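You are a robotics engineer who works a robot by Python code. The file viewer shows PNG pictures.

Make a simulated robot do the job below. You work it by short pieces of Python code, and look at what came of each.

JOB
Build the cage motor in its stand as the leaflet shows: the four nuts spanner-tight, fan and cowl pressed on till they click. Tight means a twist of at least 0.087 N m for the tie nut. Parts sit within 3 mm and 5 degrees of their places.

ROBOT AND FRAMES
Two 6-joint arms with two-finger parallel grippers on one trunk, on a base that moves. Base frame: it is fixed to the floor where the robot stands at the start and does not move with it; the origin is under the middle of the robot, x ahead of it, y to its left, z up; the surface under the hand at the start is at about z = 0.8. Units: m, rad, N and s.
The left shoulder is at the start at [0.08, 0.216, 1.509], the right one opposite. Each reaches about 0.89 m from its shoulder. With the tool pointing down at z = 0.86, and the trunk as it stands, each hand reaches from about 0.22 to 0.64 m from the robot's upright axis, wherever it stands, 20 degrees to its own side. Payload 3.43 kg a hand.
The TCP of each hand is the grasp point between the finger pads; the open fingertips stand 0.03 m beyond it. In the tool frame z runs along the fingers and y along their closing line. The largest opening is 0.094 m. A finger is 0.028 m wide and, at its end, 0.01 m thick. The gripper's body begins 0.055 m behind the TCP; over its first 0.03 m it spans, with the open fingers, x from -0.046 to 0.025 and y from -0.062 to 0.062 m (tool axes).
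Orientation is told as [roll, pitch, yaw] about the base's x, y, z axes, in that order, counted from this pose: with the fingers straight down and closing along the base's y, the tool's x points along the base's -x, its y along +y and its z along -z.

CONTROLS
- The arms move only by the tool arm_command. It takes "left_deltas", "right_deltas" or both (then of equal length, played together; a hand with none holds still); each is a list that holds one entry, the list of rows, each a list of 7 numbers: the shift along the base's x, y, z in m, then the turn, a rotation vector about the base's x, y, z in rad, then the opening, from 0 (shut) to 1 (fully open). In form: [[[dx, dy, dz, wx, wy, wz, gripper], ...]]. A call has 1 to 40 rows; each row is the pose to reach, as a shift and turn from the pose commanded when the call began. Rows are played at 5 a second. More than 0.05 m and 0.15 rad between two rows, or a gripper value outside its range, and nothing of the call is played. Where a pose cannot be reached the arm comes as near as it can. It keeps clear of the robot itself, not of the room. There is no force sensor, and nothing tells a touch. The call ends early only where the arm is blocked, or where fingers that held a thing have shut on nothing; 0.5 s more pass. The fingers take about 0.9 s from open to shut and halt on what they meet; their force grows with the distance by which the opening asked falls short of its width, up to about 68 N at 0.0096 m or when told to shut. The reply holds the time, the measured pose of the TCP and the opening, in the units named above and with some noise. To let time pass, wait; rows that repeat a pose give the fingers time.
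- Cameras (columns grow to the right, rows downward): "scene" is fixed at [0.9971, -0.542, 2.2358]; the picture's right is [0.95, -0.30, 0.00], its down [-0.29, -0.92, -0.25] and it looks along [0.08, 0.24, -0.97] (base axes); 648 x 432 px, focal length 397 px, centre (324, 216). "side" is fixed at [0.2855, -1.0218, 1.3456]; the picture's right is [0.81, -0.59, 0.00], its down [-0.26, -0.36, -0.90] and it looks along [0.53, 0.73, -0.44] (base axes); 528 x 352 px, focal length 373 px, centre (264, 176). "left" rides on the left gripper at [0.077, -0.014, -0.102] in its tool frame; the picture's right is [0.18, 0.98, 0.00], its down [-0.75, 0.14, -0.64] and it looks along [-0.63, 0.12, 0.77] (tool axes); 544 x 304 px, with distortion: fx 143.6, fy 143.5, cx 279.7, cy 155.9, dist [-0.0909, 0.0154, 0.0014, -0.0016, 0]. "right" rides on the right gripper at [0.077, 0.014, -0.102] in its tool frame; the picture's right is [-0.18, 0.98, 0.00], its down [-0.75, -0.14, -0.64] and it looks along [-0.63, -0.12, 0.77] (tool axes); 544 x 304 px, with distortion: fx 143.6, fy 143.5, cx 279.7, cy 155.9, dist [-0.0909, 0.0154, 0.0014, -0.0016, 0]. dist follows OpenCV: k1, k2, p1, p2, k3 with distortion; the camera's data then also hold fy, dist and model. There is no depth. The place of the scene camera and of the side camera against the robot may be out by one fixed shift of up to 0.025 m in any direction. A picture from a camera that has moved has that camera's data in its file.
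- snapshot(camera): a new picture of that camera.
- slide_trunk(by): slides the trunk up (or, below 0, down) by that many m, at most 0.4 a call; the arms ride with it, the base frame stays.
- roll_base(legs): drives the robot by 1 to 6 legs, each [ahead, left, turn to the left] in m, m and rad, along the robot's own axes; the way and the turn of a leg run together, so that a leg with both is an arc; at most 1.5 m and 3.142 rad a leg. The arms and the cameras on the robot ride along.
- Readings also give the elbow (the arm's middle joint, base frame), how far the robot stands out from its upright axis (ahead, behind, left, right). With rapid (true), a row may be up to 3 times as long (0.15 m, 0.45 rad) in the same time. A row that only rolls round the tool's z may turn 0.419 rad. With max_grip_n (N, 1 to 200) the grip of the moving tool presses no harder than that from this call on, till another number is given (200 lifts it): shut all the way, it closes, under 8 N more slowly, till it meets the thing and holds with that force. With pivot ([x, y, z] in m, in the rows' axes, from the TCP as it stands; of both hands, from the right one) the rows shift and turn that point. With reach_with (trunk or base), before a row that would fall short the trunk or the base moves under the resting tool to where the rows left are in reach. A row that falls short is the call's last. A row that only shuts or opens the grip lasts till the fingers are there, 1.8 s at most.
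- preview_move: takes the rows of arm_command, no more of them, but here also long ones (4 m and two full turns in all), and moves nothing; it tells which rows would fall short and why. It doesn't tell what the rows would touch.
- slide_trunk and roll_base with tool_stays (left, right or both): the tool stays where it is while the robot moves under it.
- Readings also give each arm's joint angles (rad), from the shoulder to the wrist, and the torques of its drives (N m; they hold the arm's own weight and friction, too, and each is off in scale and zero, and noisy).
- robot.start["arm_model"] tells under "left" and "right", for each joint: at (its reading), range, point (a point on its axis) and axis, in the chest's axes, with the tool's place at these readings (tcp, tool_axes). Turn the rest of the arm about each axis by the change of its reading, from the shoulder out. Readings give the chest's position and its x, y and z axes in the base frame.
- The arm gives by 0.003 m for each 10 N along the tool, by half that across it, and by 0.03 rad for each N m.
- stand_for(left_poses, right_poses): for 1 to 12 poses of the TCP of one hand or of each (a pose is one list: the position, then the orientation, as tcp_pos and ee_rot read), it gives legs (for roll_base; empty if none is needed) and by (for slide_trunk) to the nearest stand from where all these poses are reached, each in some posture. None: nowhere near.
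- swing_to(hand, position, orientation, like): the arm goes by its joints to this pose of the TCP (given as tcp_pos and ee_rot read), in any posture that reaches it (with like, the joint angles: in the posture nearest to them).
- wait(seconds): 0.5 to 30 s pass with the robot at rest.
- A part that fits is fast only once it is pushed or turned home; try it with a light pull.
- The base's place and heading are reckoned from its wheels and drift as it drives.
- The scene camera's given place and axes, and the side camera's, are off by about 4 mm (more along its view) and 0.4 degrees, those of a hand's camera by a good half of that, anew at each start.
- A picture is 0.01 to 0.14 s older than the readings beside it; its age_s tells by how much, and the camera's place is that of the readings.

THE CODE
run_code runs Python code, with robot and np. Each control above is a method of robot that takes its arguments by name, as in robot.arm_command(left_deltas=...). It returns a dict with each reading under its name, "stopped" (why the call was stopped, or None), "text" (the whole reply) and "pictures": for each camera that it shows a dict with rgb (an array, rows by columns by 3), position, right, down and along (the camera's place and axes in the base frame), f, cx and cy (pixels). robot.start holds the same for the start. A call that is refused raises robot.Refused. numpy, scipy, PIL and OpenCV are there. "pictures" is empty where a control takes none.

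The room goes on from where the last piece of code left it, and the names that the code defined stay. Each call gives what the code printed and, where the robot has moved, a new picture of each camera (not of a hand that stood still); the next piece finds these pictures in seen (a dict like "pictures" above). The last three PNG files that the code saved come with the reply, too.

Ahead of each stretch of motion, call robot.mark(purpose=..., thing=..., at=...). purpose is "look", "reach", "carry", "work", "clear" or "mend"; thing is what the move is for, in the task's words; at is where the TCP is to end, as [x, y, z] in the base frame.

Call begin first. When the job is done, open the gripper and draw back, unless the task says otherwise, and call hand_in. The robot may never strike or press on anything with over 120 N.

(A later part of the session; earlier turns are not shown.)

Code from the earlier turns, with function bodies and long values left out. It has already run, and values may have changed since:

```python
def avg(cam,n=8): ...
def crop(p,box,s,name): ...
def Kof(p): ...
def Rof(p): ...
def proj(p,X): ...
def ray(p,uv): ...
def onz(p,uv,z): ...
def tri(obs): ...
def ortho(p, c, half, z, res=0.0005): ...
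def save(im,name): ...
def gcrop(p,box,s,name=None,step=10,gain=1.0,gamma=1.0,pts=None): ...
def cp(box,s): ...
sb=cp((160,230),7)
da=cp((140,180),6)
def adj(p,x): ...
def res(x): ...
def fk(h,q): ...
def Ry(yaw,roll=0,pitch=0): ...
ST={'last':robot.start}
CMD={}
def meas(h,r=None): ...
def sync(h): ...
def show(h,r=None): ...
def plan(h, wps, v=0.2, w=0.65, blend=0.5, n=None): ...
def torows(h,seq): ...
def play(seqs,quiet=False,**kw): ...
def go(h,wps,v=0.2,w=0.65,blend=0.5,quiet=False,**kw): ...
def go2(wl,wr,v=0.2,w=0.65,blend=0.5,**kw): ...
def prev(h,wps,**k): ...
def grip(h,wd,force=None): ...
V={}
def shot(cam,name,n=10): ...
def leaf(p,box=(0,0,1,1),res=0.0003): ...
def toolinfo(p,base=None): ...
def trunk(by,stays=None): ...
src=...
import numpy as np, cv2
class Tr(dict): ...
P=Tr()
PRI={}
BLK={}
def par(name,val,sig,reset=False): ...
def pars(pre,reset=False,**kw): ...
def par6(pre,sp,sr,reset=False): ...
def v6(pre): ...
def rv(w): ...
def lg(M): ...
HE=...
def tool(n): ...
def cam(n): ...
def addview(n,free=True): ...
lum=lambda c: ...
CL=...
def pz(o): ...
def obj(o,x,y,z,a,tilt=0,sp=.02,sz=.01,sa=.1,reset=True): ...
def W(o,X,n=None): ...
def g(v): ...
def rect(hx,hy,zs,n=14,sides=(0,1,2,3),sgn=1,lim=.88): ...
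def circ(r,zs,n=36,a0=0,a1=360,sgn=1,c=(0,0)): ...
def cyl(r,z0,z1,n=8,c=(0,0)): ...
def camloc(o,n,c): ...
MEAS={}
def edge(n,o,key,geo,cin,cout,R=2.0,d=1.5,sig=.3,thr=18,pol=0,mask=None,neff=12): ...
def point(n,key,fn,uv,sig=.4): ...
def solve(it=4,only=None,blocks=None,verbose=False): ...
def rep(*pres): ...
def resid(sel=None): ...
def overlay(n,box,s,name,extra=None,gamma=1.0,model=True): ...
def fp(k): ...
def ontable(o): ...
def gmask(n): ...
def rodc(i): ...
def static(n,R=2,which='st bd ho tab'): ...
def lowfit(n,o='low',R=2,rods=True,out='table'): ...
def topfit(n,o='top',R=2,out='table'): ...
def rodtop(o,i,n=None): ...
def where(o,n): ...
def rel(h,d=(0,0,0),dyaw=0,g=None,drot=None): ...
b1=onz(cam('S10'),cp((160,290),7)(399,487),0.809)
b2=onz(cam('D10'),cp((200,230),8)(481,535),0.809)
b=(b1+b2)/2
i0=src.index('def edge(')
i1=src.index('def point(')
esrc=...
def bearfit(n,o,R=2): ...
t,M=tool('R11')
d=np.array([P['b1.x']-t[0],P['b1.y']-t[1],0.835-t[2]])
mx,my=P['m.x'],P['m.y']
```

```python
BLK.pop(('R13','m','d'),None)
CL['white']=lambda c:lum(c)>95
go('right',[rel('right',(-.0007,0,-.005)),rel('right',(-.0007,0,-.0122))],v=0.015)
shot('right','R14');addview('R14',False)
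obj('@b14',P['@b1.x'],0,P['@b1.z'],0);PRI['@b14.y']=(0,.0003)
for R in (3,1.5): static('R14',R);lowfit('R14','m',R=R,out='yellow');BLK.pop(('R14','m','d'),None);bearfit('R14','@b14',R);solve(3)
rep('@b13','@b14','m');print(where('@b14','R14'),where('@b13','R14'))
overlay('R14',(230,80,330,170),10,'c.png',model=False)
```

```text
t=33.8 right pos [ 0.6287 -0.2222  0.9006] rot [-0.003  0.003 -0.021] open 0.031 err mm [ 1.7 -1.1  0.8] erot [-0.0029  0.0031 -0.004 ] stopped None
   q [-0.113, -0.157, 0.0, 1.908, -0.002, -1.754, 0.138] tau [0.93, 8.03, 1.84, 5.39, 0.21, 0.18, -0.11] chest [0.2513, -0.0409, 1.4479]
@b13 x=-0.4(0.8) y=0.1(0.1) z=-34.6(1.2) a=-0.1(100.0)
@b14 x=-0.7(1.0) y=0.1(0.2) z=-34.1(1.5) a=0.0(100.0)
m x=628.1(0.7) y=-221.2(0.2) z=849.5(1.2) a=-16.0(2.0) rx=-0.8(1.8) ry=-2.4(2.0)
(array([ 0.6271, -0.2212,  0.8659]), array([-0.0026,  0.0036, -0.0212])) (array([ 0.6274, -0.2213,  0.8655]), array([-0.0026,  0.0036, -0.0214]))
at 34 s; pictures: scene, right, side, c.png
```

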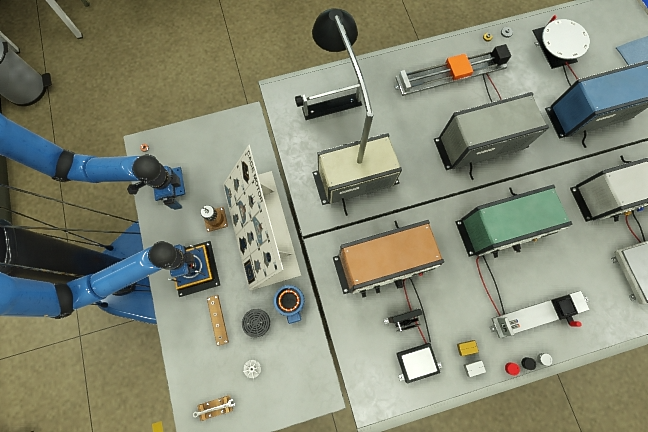

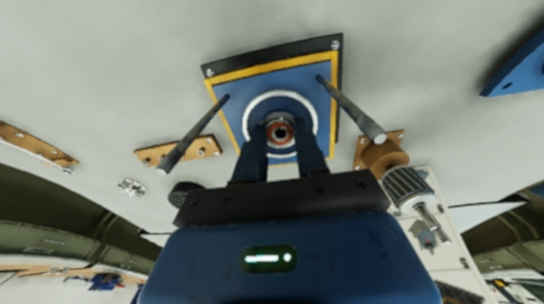

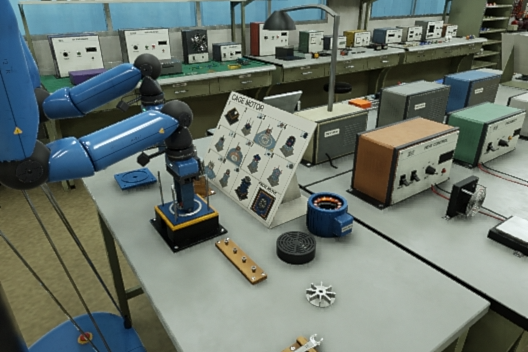

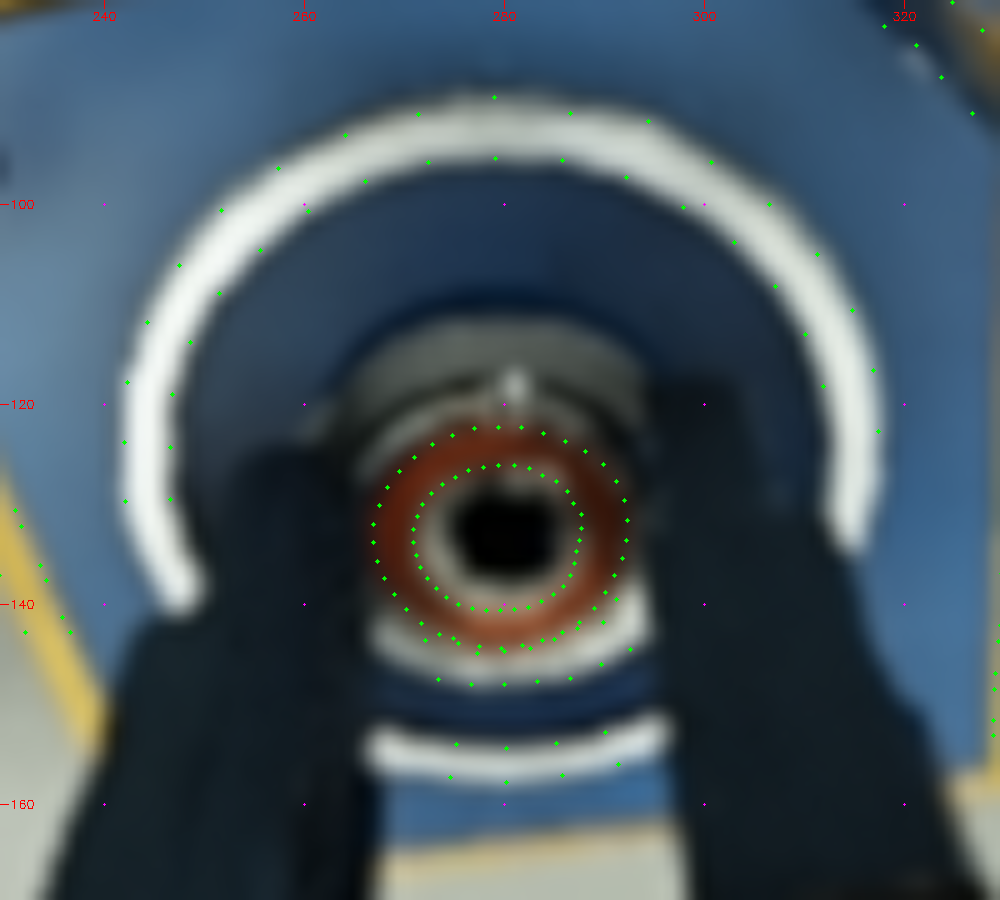

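```python
robot.mark(purpose='clear',thing='bearing',at=[mx,my,0.912])
play({'right':[(CMD['right'][0],CMD['right'][1],0.044/0.094)]},quiet=True)
go('right',[rel('right',(0,0,.012))],v=0.06)
shot('right','R15');addview('R15');shot('left','L15');addview('L15');shot('side','D15')
obj('b15',mx,my,0.860,0)
for R in (4,2,1.5):
    for n in ['R15','L15']:
        static(n,min(R,2));lowfit(n,'m',R=min(R,2),out='yellow');BLK.pop((n,'m','d'),None);bearfit(n,'b15',R)
    solve(3)
rep('b15','m')
overlay('R15',(230,80,330,170),10,'c.png',model=False);overlay('L15',(60,20,180,120),9,'b.png',model=False);gcrop(V['D15'],(150,180,220,235),14,'a.png')
```

```text
t=35.7 right pos [ 0.6286 -0.2215  0.9107] rot [-0.003  0.003 -0.021] open 0.044 err mm [ 1.6 -0.4 -1.1] erot [-0.0029  0.0031 -0.004 ] stopped None
   q [-0.112, -0.154, 0.0, 1.941, -0.002, -1.791, 0.136] tau [0.87, 8.48, 1.91, 5.17, 0.16, -0.12, -0.07] chest [0.2514, -0.0408, 1.4479]
b15 x=628.3(0.7) y=-221.2(0.2) z=859.3(1.3) a=-0.0(100.0)
m x=628.1(0.6) y=-221.2(0.2) z=849.5(1.2) a=-16.6(1.7) rx=-1.6(1.6) ry=-2.2(1.6)
at 36 s; pictures: scene, right, side, c.png, b.png, a.png
```

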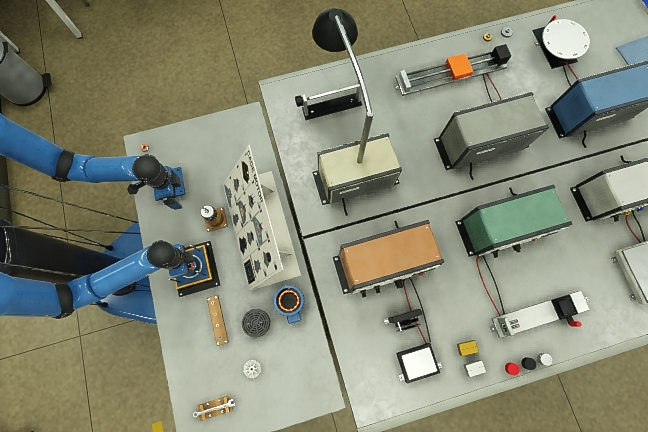

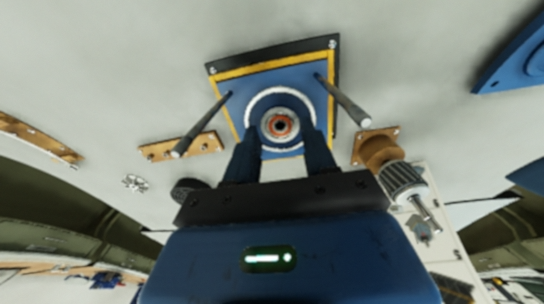

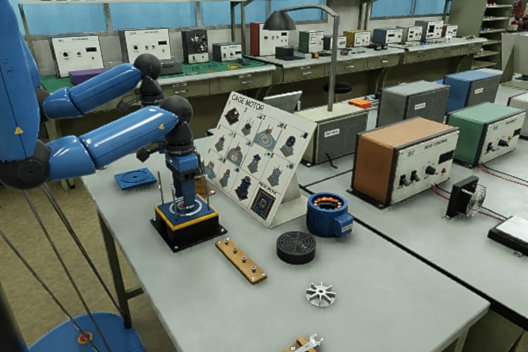

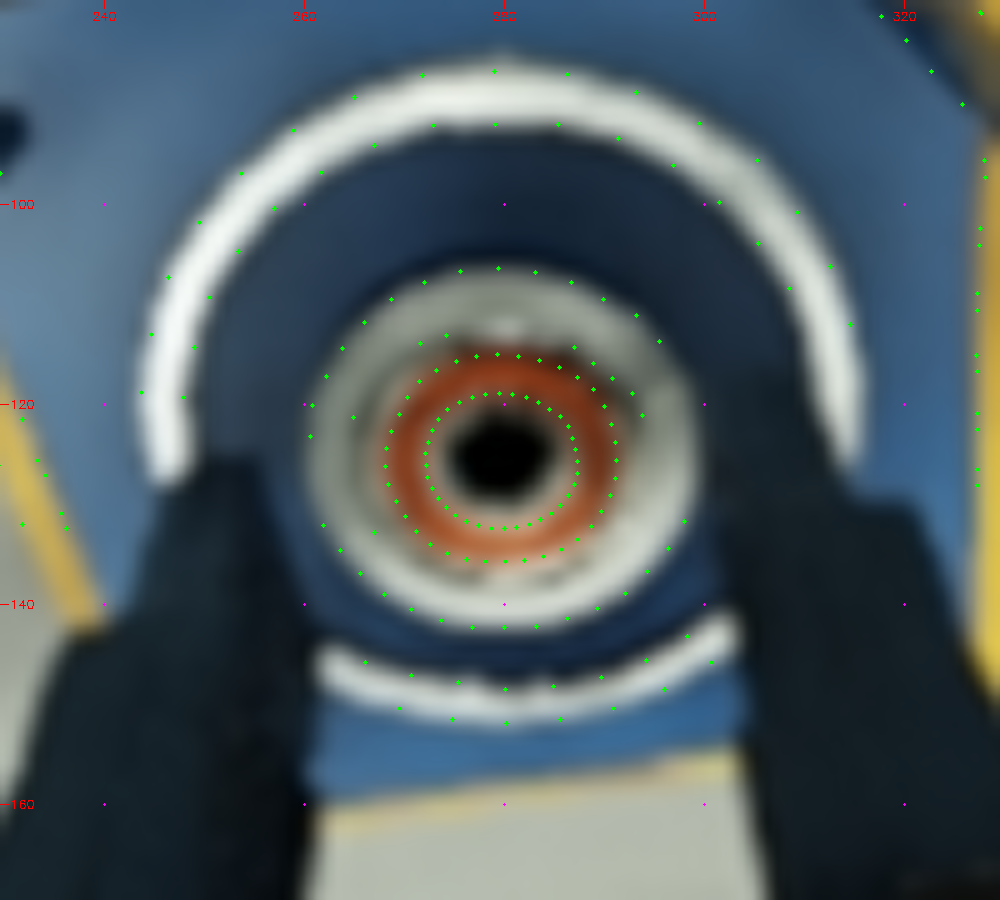

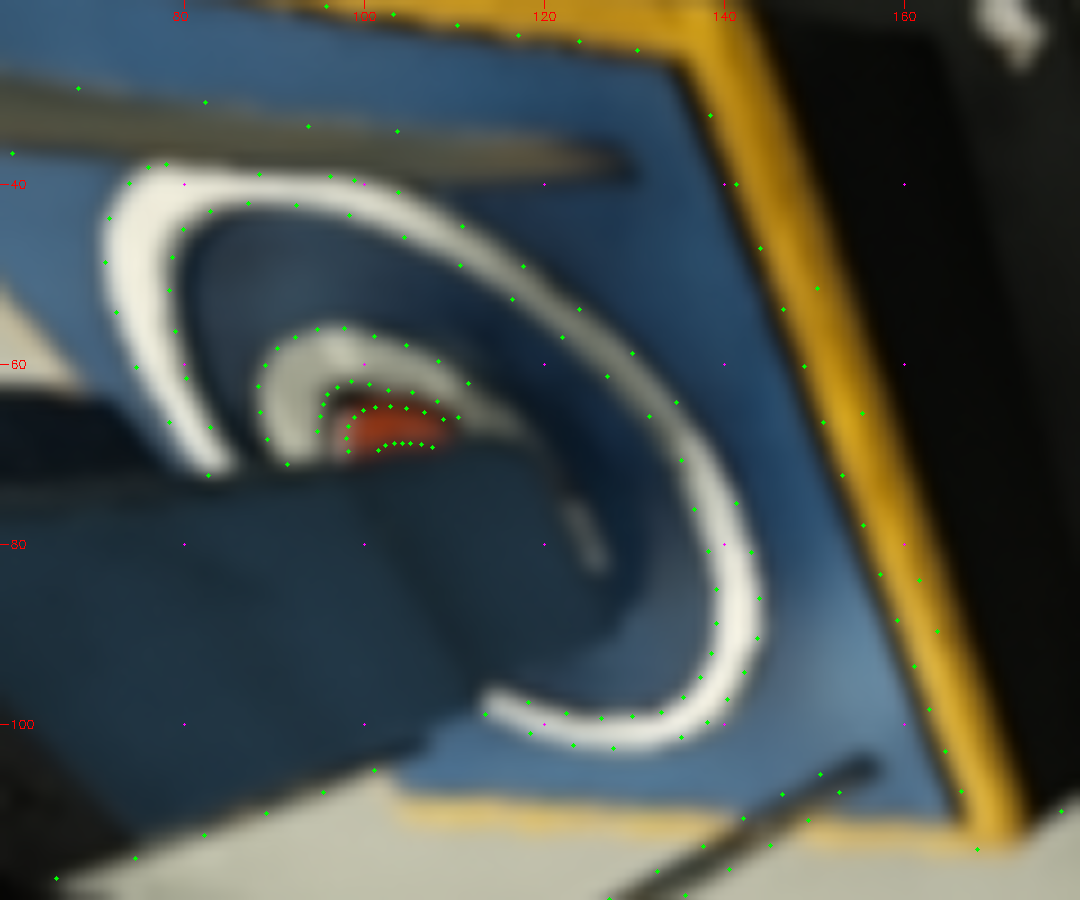

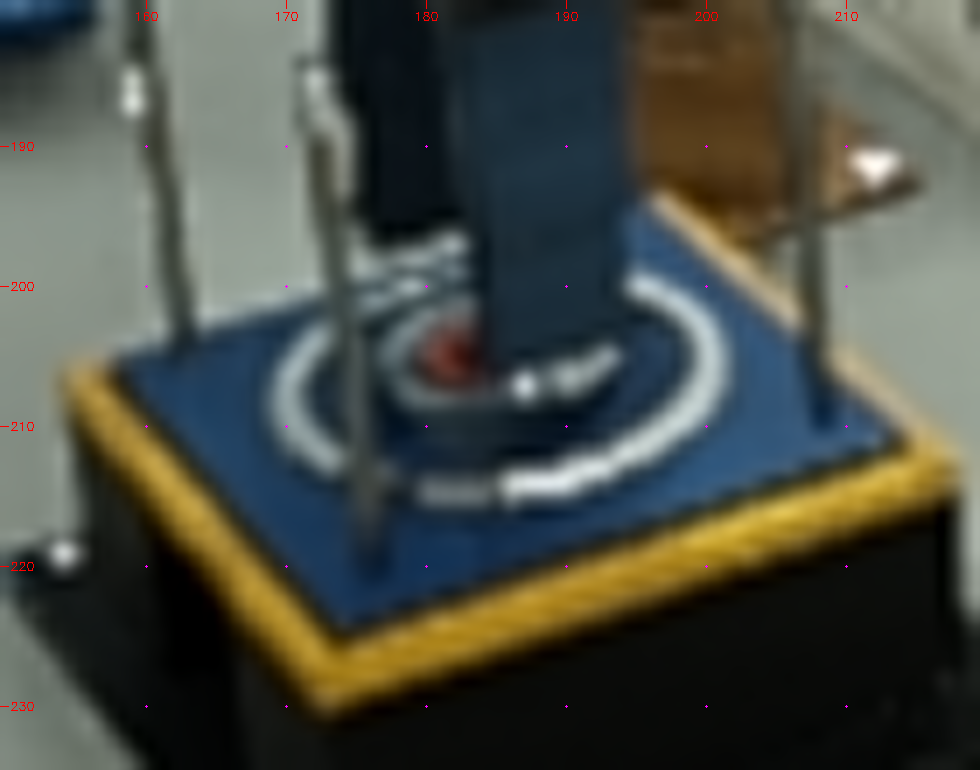

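```python
sp=fp('stator')();print(sp)
obj('sta',sp[0],sp[1],0.8,0);ontable('sta')
pars('ds',r=(.05,.003),h=(.075,.005),wo=(.034,.003),wi=(.028,.003),wz=(.07,.005))
for R in (3,1.5):
    for n in ['S0','D0','R1']:
        edge(n,'sta','o',circ('ds.r',[0,'ds.h'],n=60),'anyblue','table',R=R,mask=gmask(n))
    edge('D0','sta','c',cyl('ds.r',.01,.065),'anyblue','table',R=R)
    solve(3)
rep('sta','ds')
S=cam('S0');D=cam('D0')
print('leaflet TR',tri([(S,sb(862,278)),(D,np.array([888,300])/7+[190,80]-.43)]))
print('leaflet BR',tri([(S,sb(627,420)),(D,da(778,291))]))
overlay('R1',(265,120,335,185),14,'a.png');overlay('D0',(295,180,365,245),14,'b.png');overlay('S0',(260,275,320,335),14,'c.png')
```

```text
[ 0.9255 -0.4365  0.8747]
sta x=924.5(0.8) y=-437.0(0.5) z=800.0(1.1) a=86.7(77.3)
ds r=50.4(0.4) h=78.8(0.9) wo=34.0(0.0) wi=28.0(0.0) wz=70.0(0.0)
leaflet TR (array([ 0.9455, -0.3589,  1.0647]), [array([-0.1, -0.1]), array([0.2, 0. ])])
leaflet BR (array([ 0.7979, -0.3555,  0.8023]), [array([0.4, 0.2]), array([-0.6, -0.2])])
at 36 s; pictures: a.png, b.png, c.png
```

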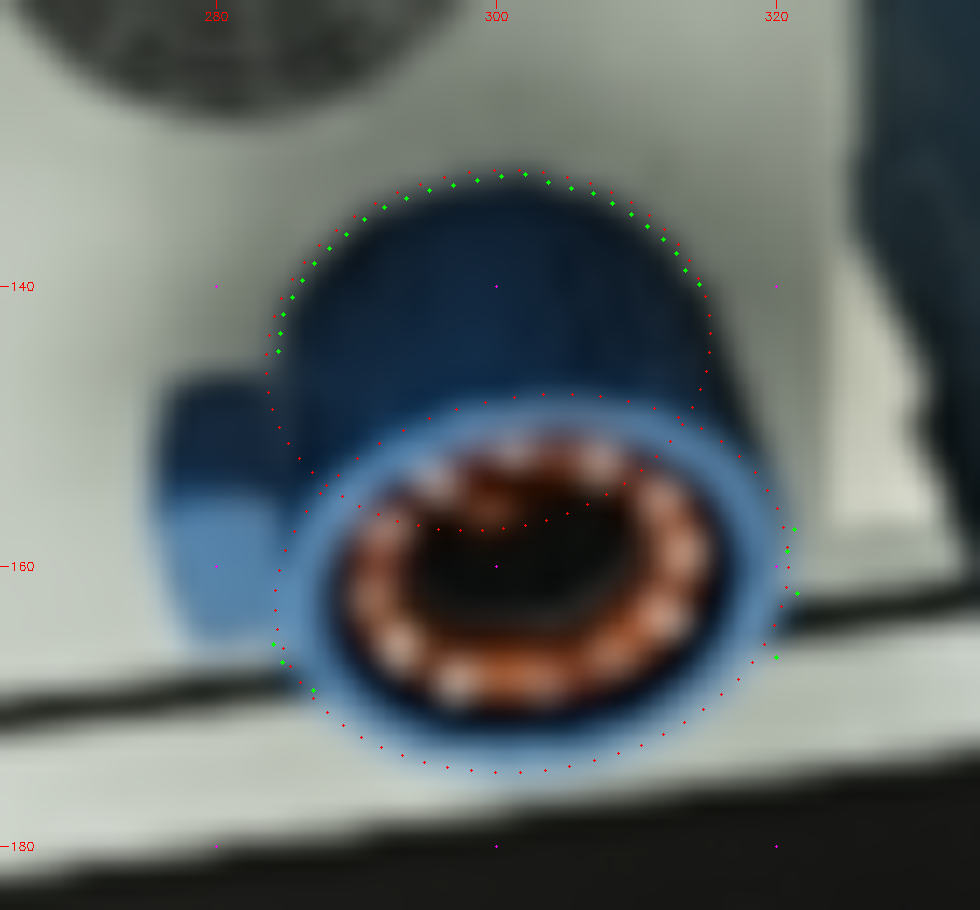

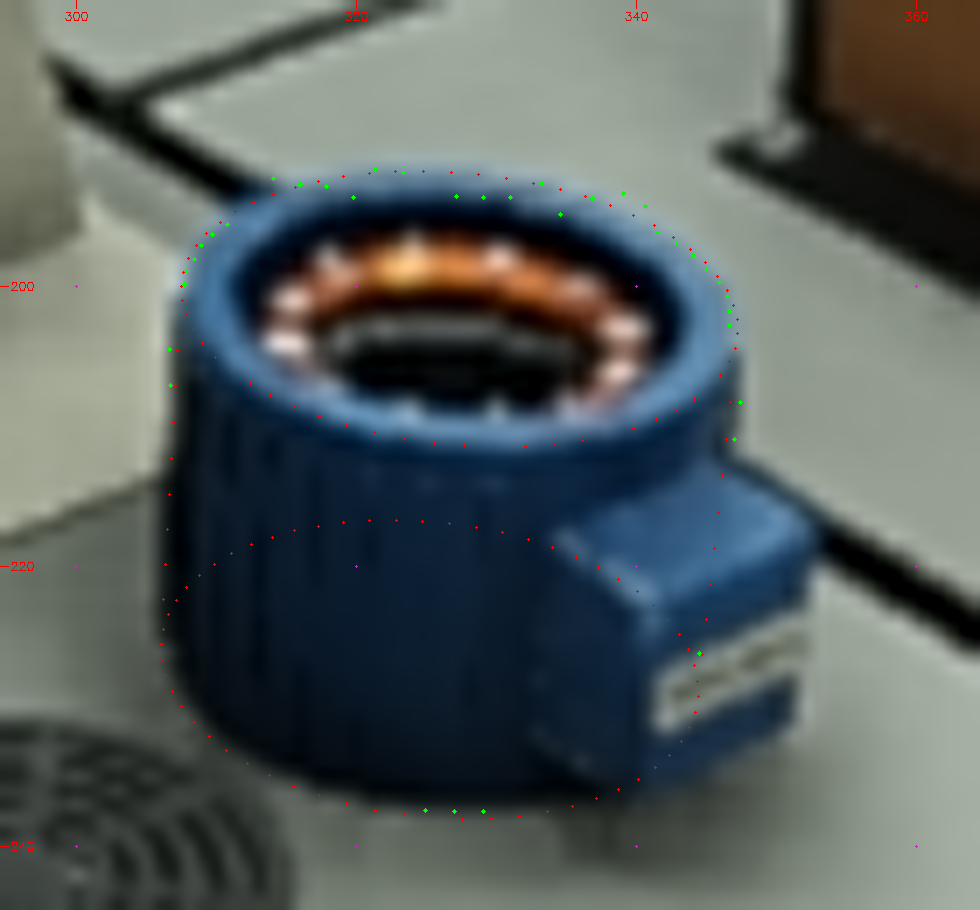

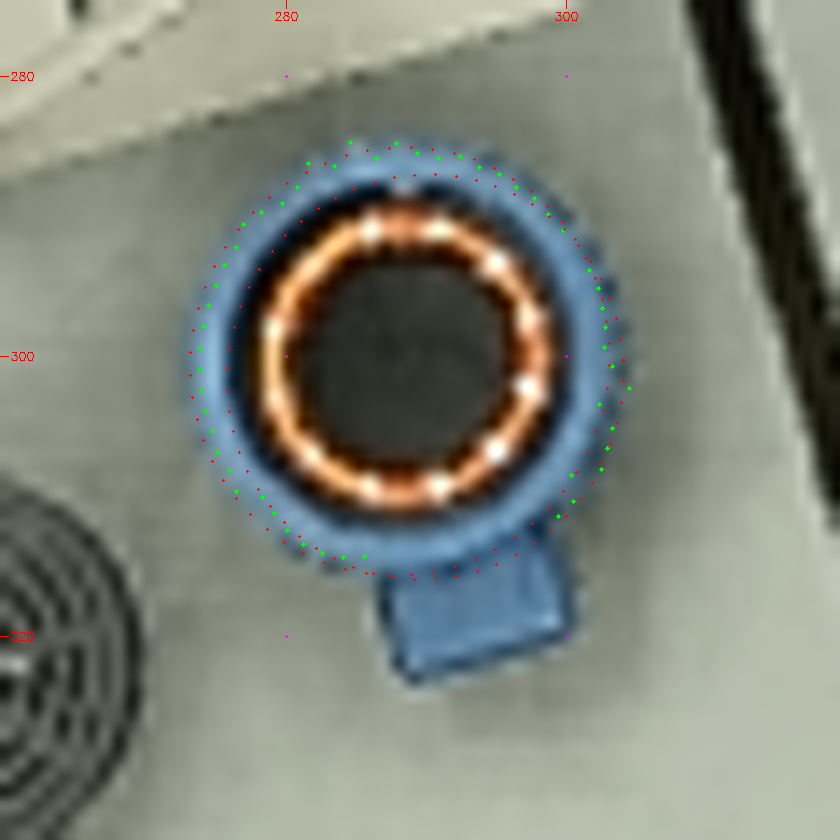

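```python
robot.mark(purpose='reach',thing='stator',at=[0.888,-0.437,0.855])
go('right',[([mx,my-.015,0.94],None,None),([mx+.005,-0.335,0.955],None,None),([0.79,-0.46,0.96],1.3,0.052),([0.887,-0.438,0.93],np.pi/2,0.052)],v=0.2,w=0.68)
shot('right','R16');addview('R16');shot('side','D16');shot('scene','S16')
for R in (3,1.5): static('R16',R);solve(3)
resid(lambda k:k[0]=='R16')
overlay('R16',(170,50,350,190),7,'c.png',extra=[W('sta',circ('ds.r',['ds.h'])()[0][0]),W('sta',circ('ds.r',[0])()[0][0])],gamma=0.8)
```

```text
t=39.8 right pos [ 0.8892 -0.4389  0.929 ] rot [0.002 0.    1.569] open 0.0503 err mm [ 2.2 -0.9 -1. ] erot [ 0.      0.002  -0.0018] stopped None
   q [0.321, 0.757, 0.0, 0.688, -0.002, -1.447, -1.888] tau [0.77, 24.88, 1.95, 4.97, 0.17, 0.01, -0.02] chest [0.2518, -0.0409, 1.4479]
R16 pose:12:0.9 st/base:19:0.3 st/yo:5:1.4 st/yi:12:0.3 bd/o:52:0.6
at 40 s; pictures: scene, right, side, c.png
```

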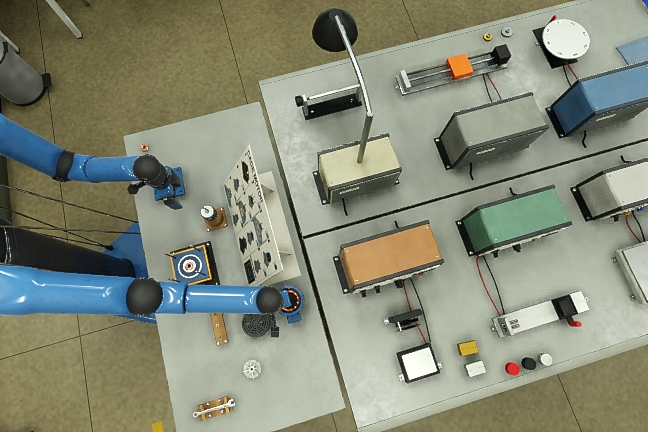

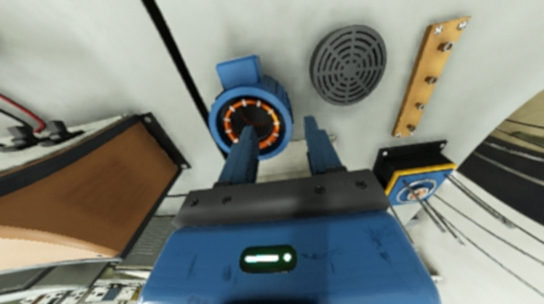

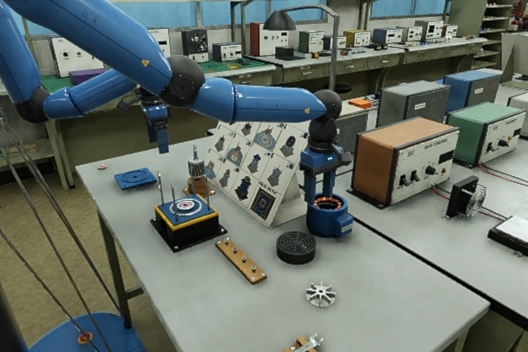

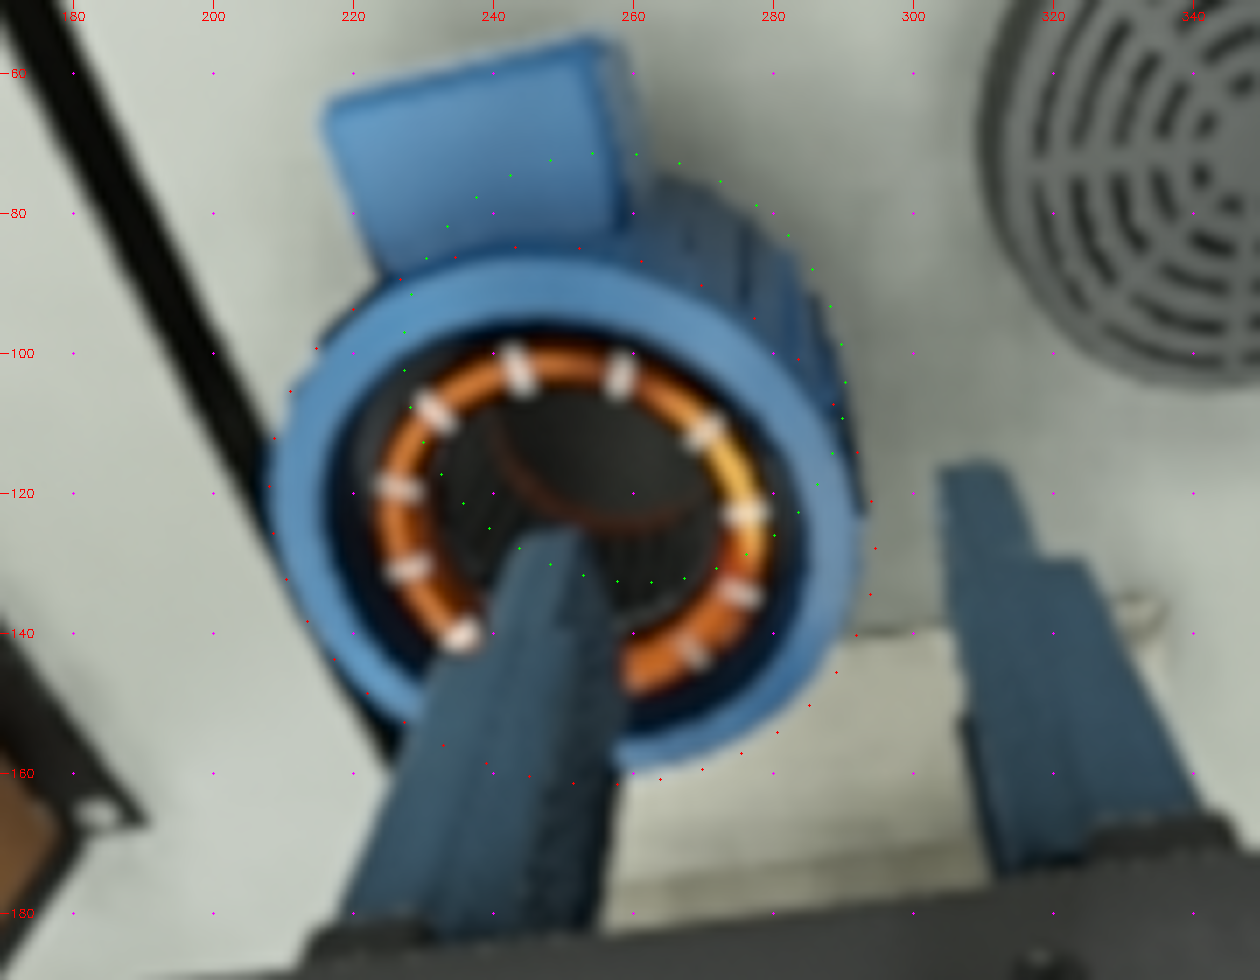

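```python
for k in list(BLK):
    if len(k)>1 and k[1]=='sta' and k[0]!='con': BLK.pop(k);MEAS.pop(k,None)
pars('ds',True,r=(.049,.003),h=(.077,.004),ri=(.041,.003),bw=(.021,.004),bl=(.075,.005),bz=(.057,.006))
obj('sta',0.9245,-0.437,0.8,-np.pi/2)
def seg(a,b,nrm,n=10):
    def f(cc=None):
        A=np.array([g(v) for v in a]);B=np.array([g(v) for v in b]);s=np.linspace(0,1,n)[:,None];T=(B-A)/np.linalg.norm(B-A)
        return [A+s*(B-A)],np.tile(T,(n,1)),np.tile(np.array(nrm,float),(n,1))
    return f
def neg(k): return lambda:-P[k]
def stafit(n,o,R=2,box=True):
    kw=dict(R=R,mask=gmask(n))
    edge(n,o,'ri',circ('ds.ri',['ds.h'],n=48,sgn=-1),'blue','dim',pol=-1,thr=40,**kw)
    if V[n]['cam'] in HE:
        edge(n,o,'ro',circ('ds.r',['ds.h'],n=48),'blue','dim',pol=-1,sig=.6,**kw)
        if box:
            edge(n,o,'b0',seg(('ds.bl',-.016,'ds.bz'),('ds.bl',.016,'ds.bz'),(1,0,0)),'blue','table',**kw)
            edge(n,o,'b1',seg((.054,'ds.bw','ds.bz'),(.07,'ds.bw','ds.bz'),(0,1,0)),'blue','table',**kw)
for R in (4,2,1.5):
    for n in ['S0','D0','R1','R16']: stafit(n,'sta',R if n=='R16' else 1.5)
    solve(3)
rep('sta','ds','he_right','m');resid(lambda k:k[1]=='sta');print(tool('R16')[0])
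overlay('R16',(170,40,350,180),7,'c.png')
```

```text
sta x=925.0(0.4) y=-436.9(0.4) z=800.0(1.1) a=-1587.0(7.9)
ds r=49.6(0.2) h=78.4(0.5) wo=34.0(0.0) wi=28.0(0.0) wz=70.0(0.0) ri=42.6(0.2) bw=24.0(0.7) bl=74.0(0.3) bz=53.5(1.1)
he_right 0=0.9(0.4) 1=0.2(0.2) 2=2.2(1.2) 3=-1.0(0.7) 4=-0.7(1.3) 5=1.9(0.8)
m x=627.4(0.4) y=-221.2(0.2) z=849.5(1.2) a=-16.7(1.7) rx=-1.5(1.6) ry=-2.6(1.6)
con sta:1:0.0
S0 sta/ri:48:0.5
D0 sta/ri:45:0.6
R1 sta/ri:30:0.5 sta/ro:22:0.4 sta/b0:10:1.0 sta/b1:9:0.6
R16 sta/ri:39:0.4 sta/ro:28:0.4 sta/b0:10:0.2 sta/b1:10:0.3
[ 0.8889 -0.4391  0.9291]
at 40 s; pictures: c.png
```

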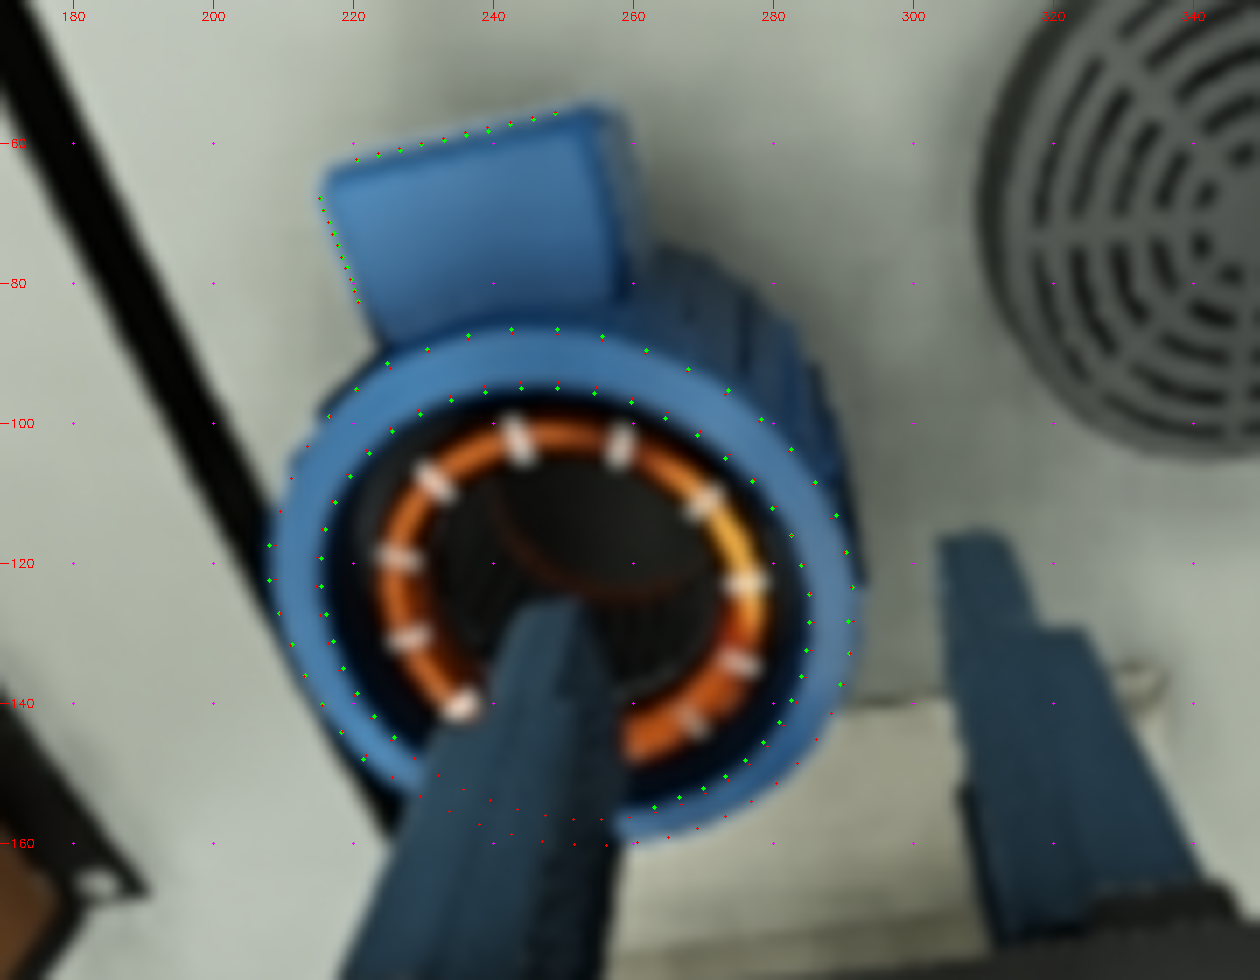

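```python
a=P['sta.a']+np.pi;c=np.array([P['sta.x'],P['sta.y']])-0.0355*np.array([np.sin(a),-np.cos(a)]);off=tool('R16')[0]-CMD['right'][0];print(c,off)
trunk(-0.05)
go('right',[([c[0]-off[0],c[1]-off[1],0.853],a,None)],v=0.05)
shot('right','R17');addview('R17')
for R in (3,1.5): static('R17',R);stafit('R17','sta',R);solve(2)
rep('sta','ds');print(tool('R17')[0])
grip('right',0,200)
shot('right','R18');addview('R18',False)
obj('@s18',0,-0.0355,-0.053,np.pi,tilt=.02)
for R in (4,2,1.5): static('R18',R);stafit('R18','@s18',R);solve(2)
rep('@s18');print(where('@s18','R18'))
overlay('R18',(130,40,350,200),6,'c.png')
```

```text
[ 0.8895 -0.4363] [ 0.0019 -0.0011 -0.0009]
t=41.0 left pos [0.6615 0.02   0.9249] rot [ 0.003 -0.003 -0.097] open 0.0942 err mm [ 1.5  0.  -0.1] erot [ 0.0027 -0.0033  0.003 ] stopped None
   q [-0.449, 0.058, 0.0, 1.918, -0.003, -1.972, 0.347] tau [0.41, 9.24, 0.7, 5.65, -0.1, 0.08, 0.26] chest [0.2517, -0.0404, 1.3993]
t=41.0 right pos [ 0.8883 -0.4388  0.8809] rot [0.    0.    1.568] open 0.0503 err mm [ 1.3 -0.8  0.9] erot [ 0.      0.     -0.0028] stopped None
   q [0.321, 0.754, 0.0, 0.698, 0.0, -1.45, -1.887] tau [0.85, 24.62, 1.73, 5.03, 0.14, 0.02, -0.1] chest [0.2517, -0.0404, 1.3993]
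[-0.73, 0.11]
t=42.5 right pos [ 0.8893 -0.4356  0.8525] rot [0.005 0.001 1.553] open 0.0503 err mm [ 1.6 -0.4 -0.5] erot [-0.0009  0.005  -0.0015] stopped None
   q [0.316, 0.824, 0.0, 0.471, 0.0, -1.299, -1.864] tau [1.3, 25.53, 2.0, 4.56, 0.13, 0.0, -0.02] chest [0.2521, -0.0404, 1.3993]
sta x=924.7(0.4) y=-436.8(0.3) z=800.1(1.1) a=-1592.1(4.2)
ds r=49.7(0.2) h=78.5(0.4) wo=34.0(0.0) wi=28.0(0.0) wz=70.0(0.0) ri=42.5(0.1) bw=23.1(0.5) bl=73.9(0.3) bz=57.1(0.8)
[ 0.8892 -0.4357  0.8518]
t=43.6 right pos [ 0.889  -0.4358  0.8527] rot [-0.001  0.001  1.552] open 0.0295 err mm [ 1.3 -0.6 -0.3] erot [-0.001  -0.001  -0.0025] stopped None
   q [0.318, 0.819, 0.0, 0.482, 0.0, -1.3, -1.866] tau [0.79, 25.82, 1.94, 4.43, 0.19, 0.08, -0.09] chest [0.2515, -0.0402, 1.3993]
@s18 x=-0.3(0.5) y=-36.1(0.8) z=-52.0(1.3) a=3140.7(4.8) rx=-3.0(6.6) ry=1.1(6.5)
(array([ 0.9254, -0.4374,  0.8007]), array([ 0.0042, -0.0011, -1.5912]))
at 44 s; pictures: scene, right, left, side, c.png
```

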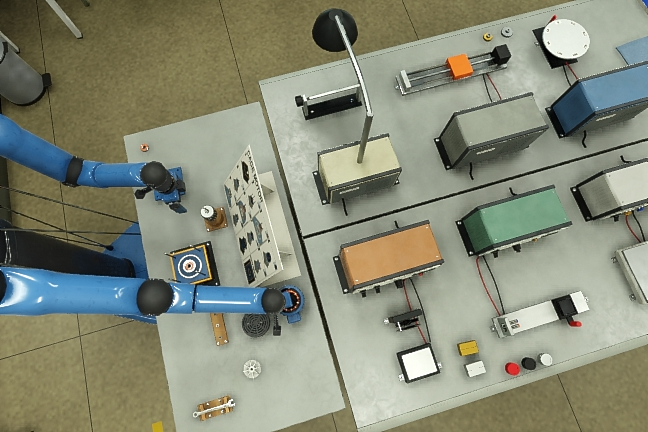

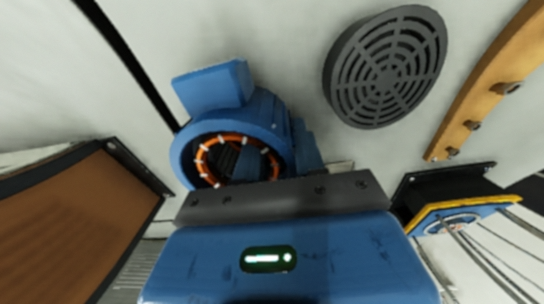

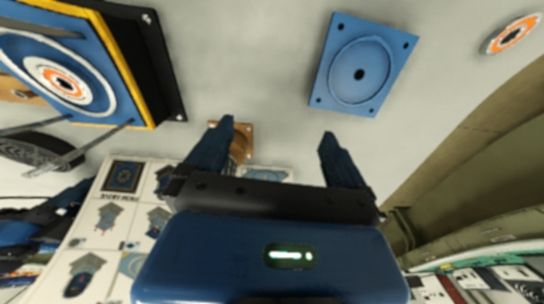

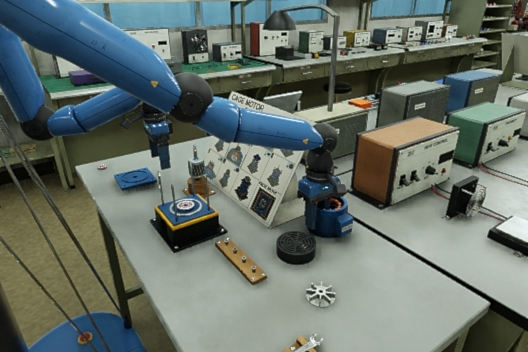

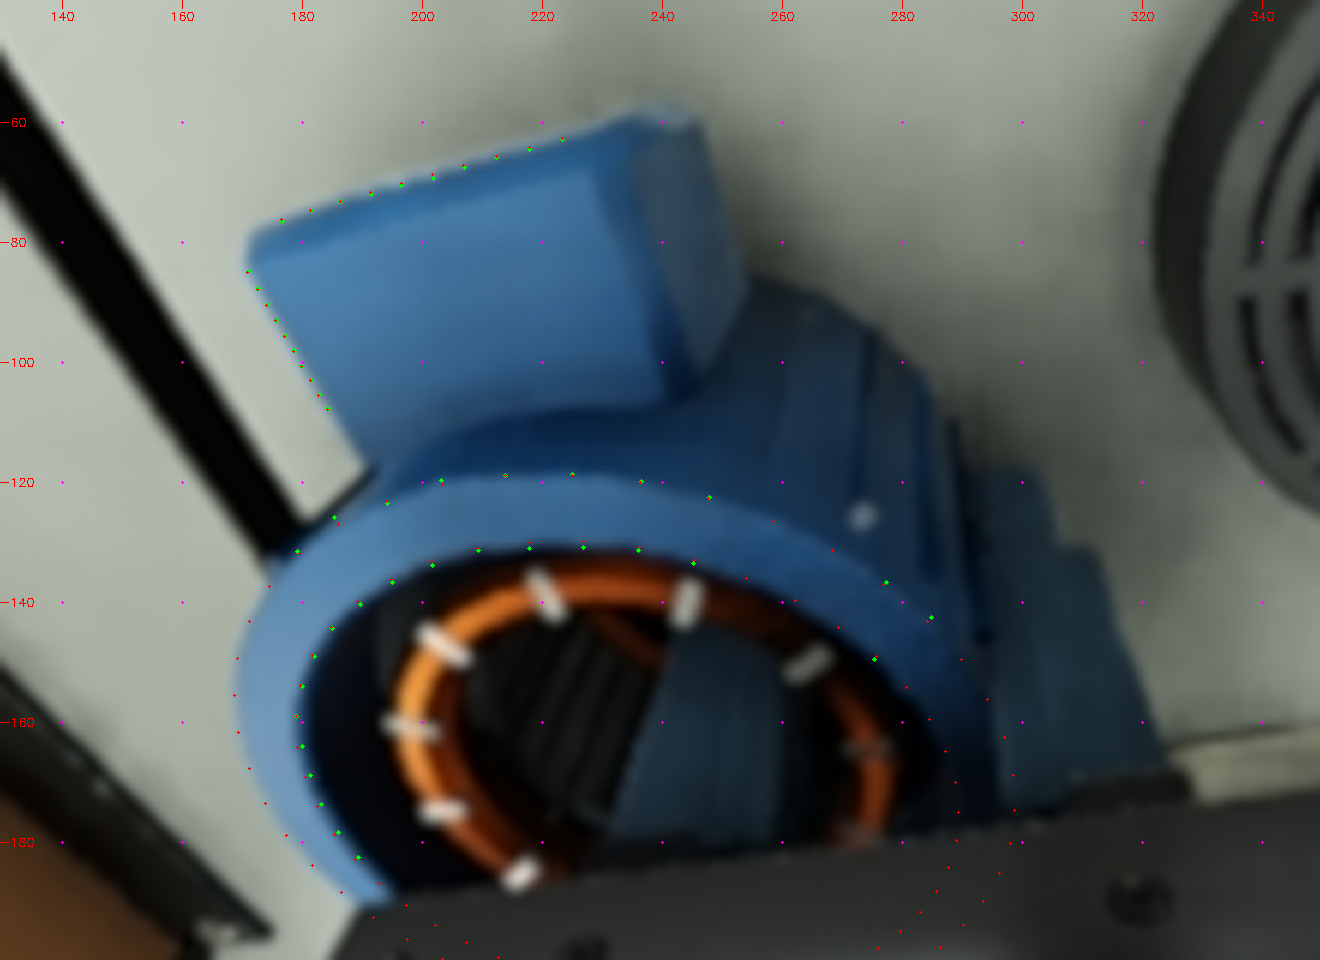

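```python
shot('left','L18');addview('L18')
robot.mark(purpose='carry',thing='stator',at=[0.628,-0.185,0.912])
trunk(0.11)
print(ST['last']['right_opening'])
if abs(ST['last']['right_opening']-0.0295)<0.002:
    go('right',[([0.79,-0.45,1.015],1.15,None),([0.68,-0.35,1.031],0.45,None),([P['m.x']-.001,P['m.y']+.0365,1.03],-0.015,None)],v=0.15,w=0.55,blend=0.7)
shot('right','R19');addview('R19',False);shot('left','L19');addview('L19');shot('side','D19')
obj('@s19',0,-0.036,-0.0525,np.pi,tilt=.02)
for R in (4,2,1.5): static('R19',R);static('L19',R);static('L18',R);stafit('R19','@s19',R);solve(2)
rep('@s18','@s19','m');print(where('@s19','R19'));resid(lambda k:k[0] in ('R19','L19'))
ex=[W('@s19',circ('ds.r',[z])()[0][0],'R19') for z in (0,'ds.h')]
overlay('R19',(130,20,380,200),6,'c.png',extra=[np.array([rodtop('m',i)() for i in range(4)])]);overlay('L19',(0,0,240,200),5,'b.png',extra=ex,model=False);overlay('D19',(130,100,240,250),7,'a.png',extra=ex)
```

```text
t=45.7 left pos [0.6636 0.0166 1.0329] rot [ 0.004  0.    -0.095] open 0.0942 err mm [ 3.6 -3.4 -2.1] erot [ 0.004  -0.0004  0.005 ] stopped None
   q [-0.449, 0.054, 0.0, 1.913, -0.003, -1.965, 0.347] tau [0.06, 9.9, 0.8, 5.85, -0.05, -0.03, 0.25] chest [0.2571, -0.043, 1.5115]
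t=45.7 right pos [ 0.89   -0.4361  0.9606] rot [ 0.012 -0.005  1.552] open 0.0295 err mm [ 2.3 -0.9 -2.4] erot [ 0.0052  0.0119 -0.0025] stopped None
   q [0.316, 0.812, 0.0, 0.492, -0.002, -1.312, -1.864] tau [0.81, 41.61, 1.81, 10.12, 0.18, 0.62, -0.09] chest [0.2571, -0.043, 1.5115]
[-0.84, 0.0]
0.0295
t=50.6 right pos [ 0.6295 -0.1843  1.0285] rot [ 0.006 -0.008 -0.018] open 0.0295 err mm [ 3.2  0.4 -1.5] erot [ 0.0059 -0.0081 -0.003 ] stopped None
   q [-0.23, -0.113, 0.0, 2.086, 0.003, -1.963, 0.255] tau [1.35, 15.34, 1.84, 10.37, -0.57, -0.26, -0.13] chest [0.2537, -0.0418, 1.5079]
@s18 x=-0.2(0.5) y=-35.9(0.8) z=-51.8(1.3) a=3141.2(4.7) rx=-2.4(6.5) ry=-0.6(6.3)
@s19 x=-0.6(0.6) y=-34.4(0.8) z=-53.4(1.3) a=3146.8(5.4) rx=21.4(7.0) ry=7.0(7.0)
m x=627.4(0.3) y=-221.1(0.2) z=849.5(1.2) a=-16.9(1.6) rx=-1.8(1.5) ry=-3.1(1.6)
(array([ 0.6286, -0.2187,  0.9757]), array([-0.0265,  0.0014,  3.1283]))
R19 pose:9:0.7 st/base:28:0.4 st/yo:20:0.5 st/yi:20:0.8 bd/o:18:0.8 ho/o:38:1.0 tab/o:26:0.3 @s19/ri:16:1.0 @s19/ro:7:0.8 @s19/b0:10:1.5 @s19/b1:10:0.3
L19 pose:12:1.0 st/base:31:0.3 st/yo:19:1.1 st/yi:29:0.5 bd/o:3:1.9 ho/o:36:0.8 tab/o:26:0.2
at 51 s; pictures: scene, right, left, side, c.png, b.png, a.png
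```

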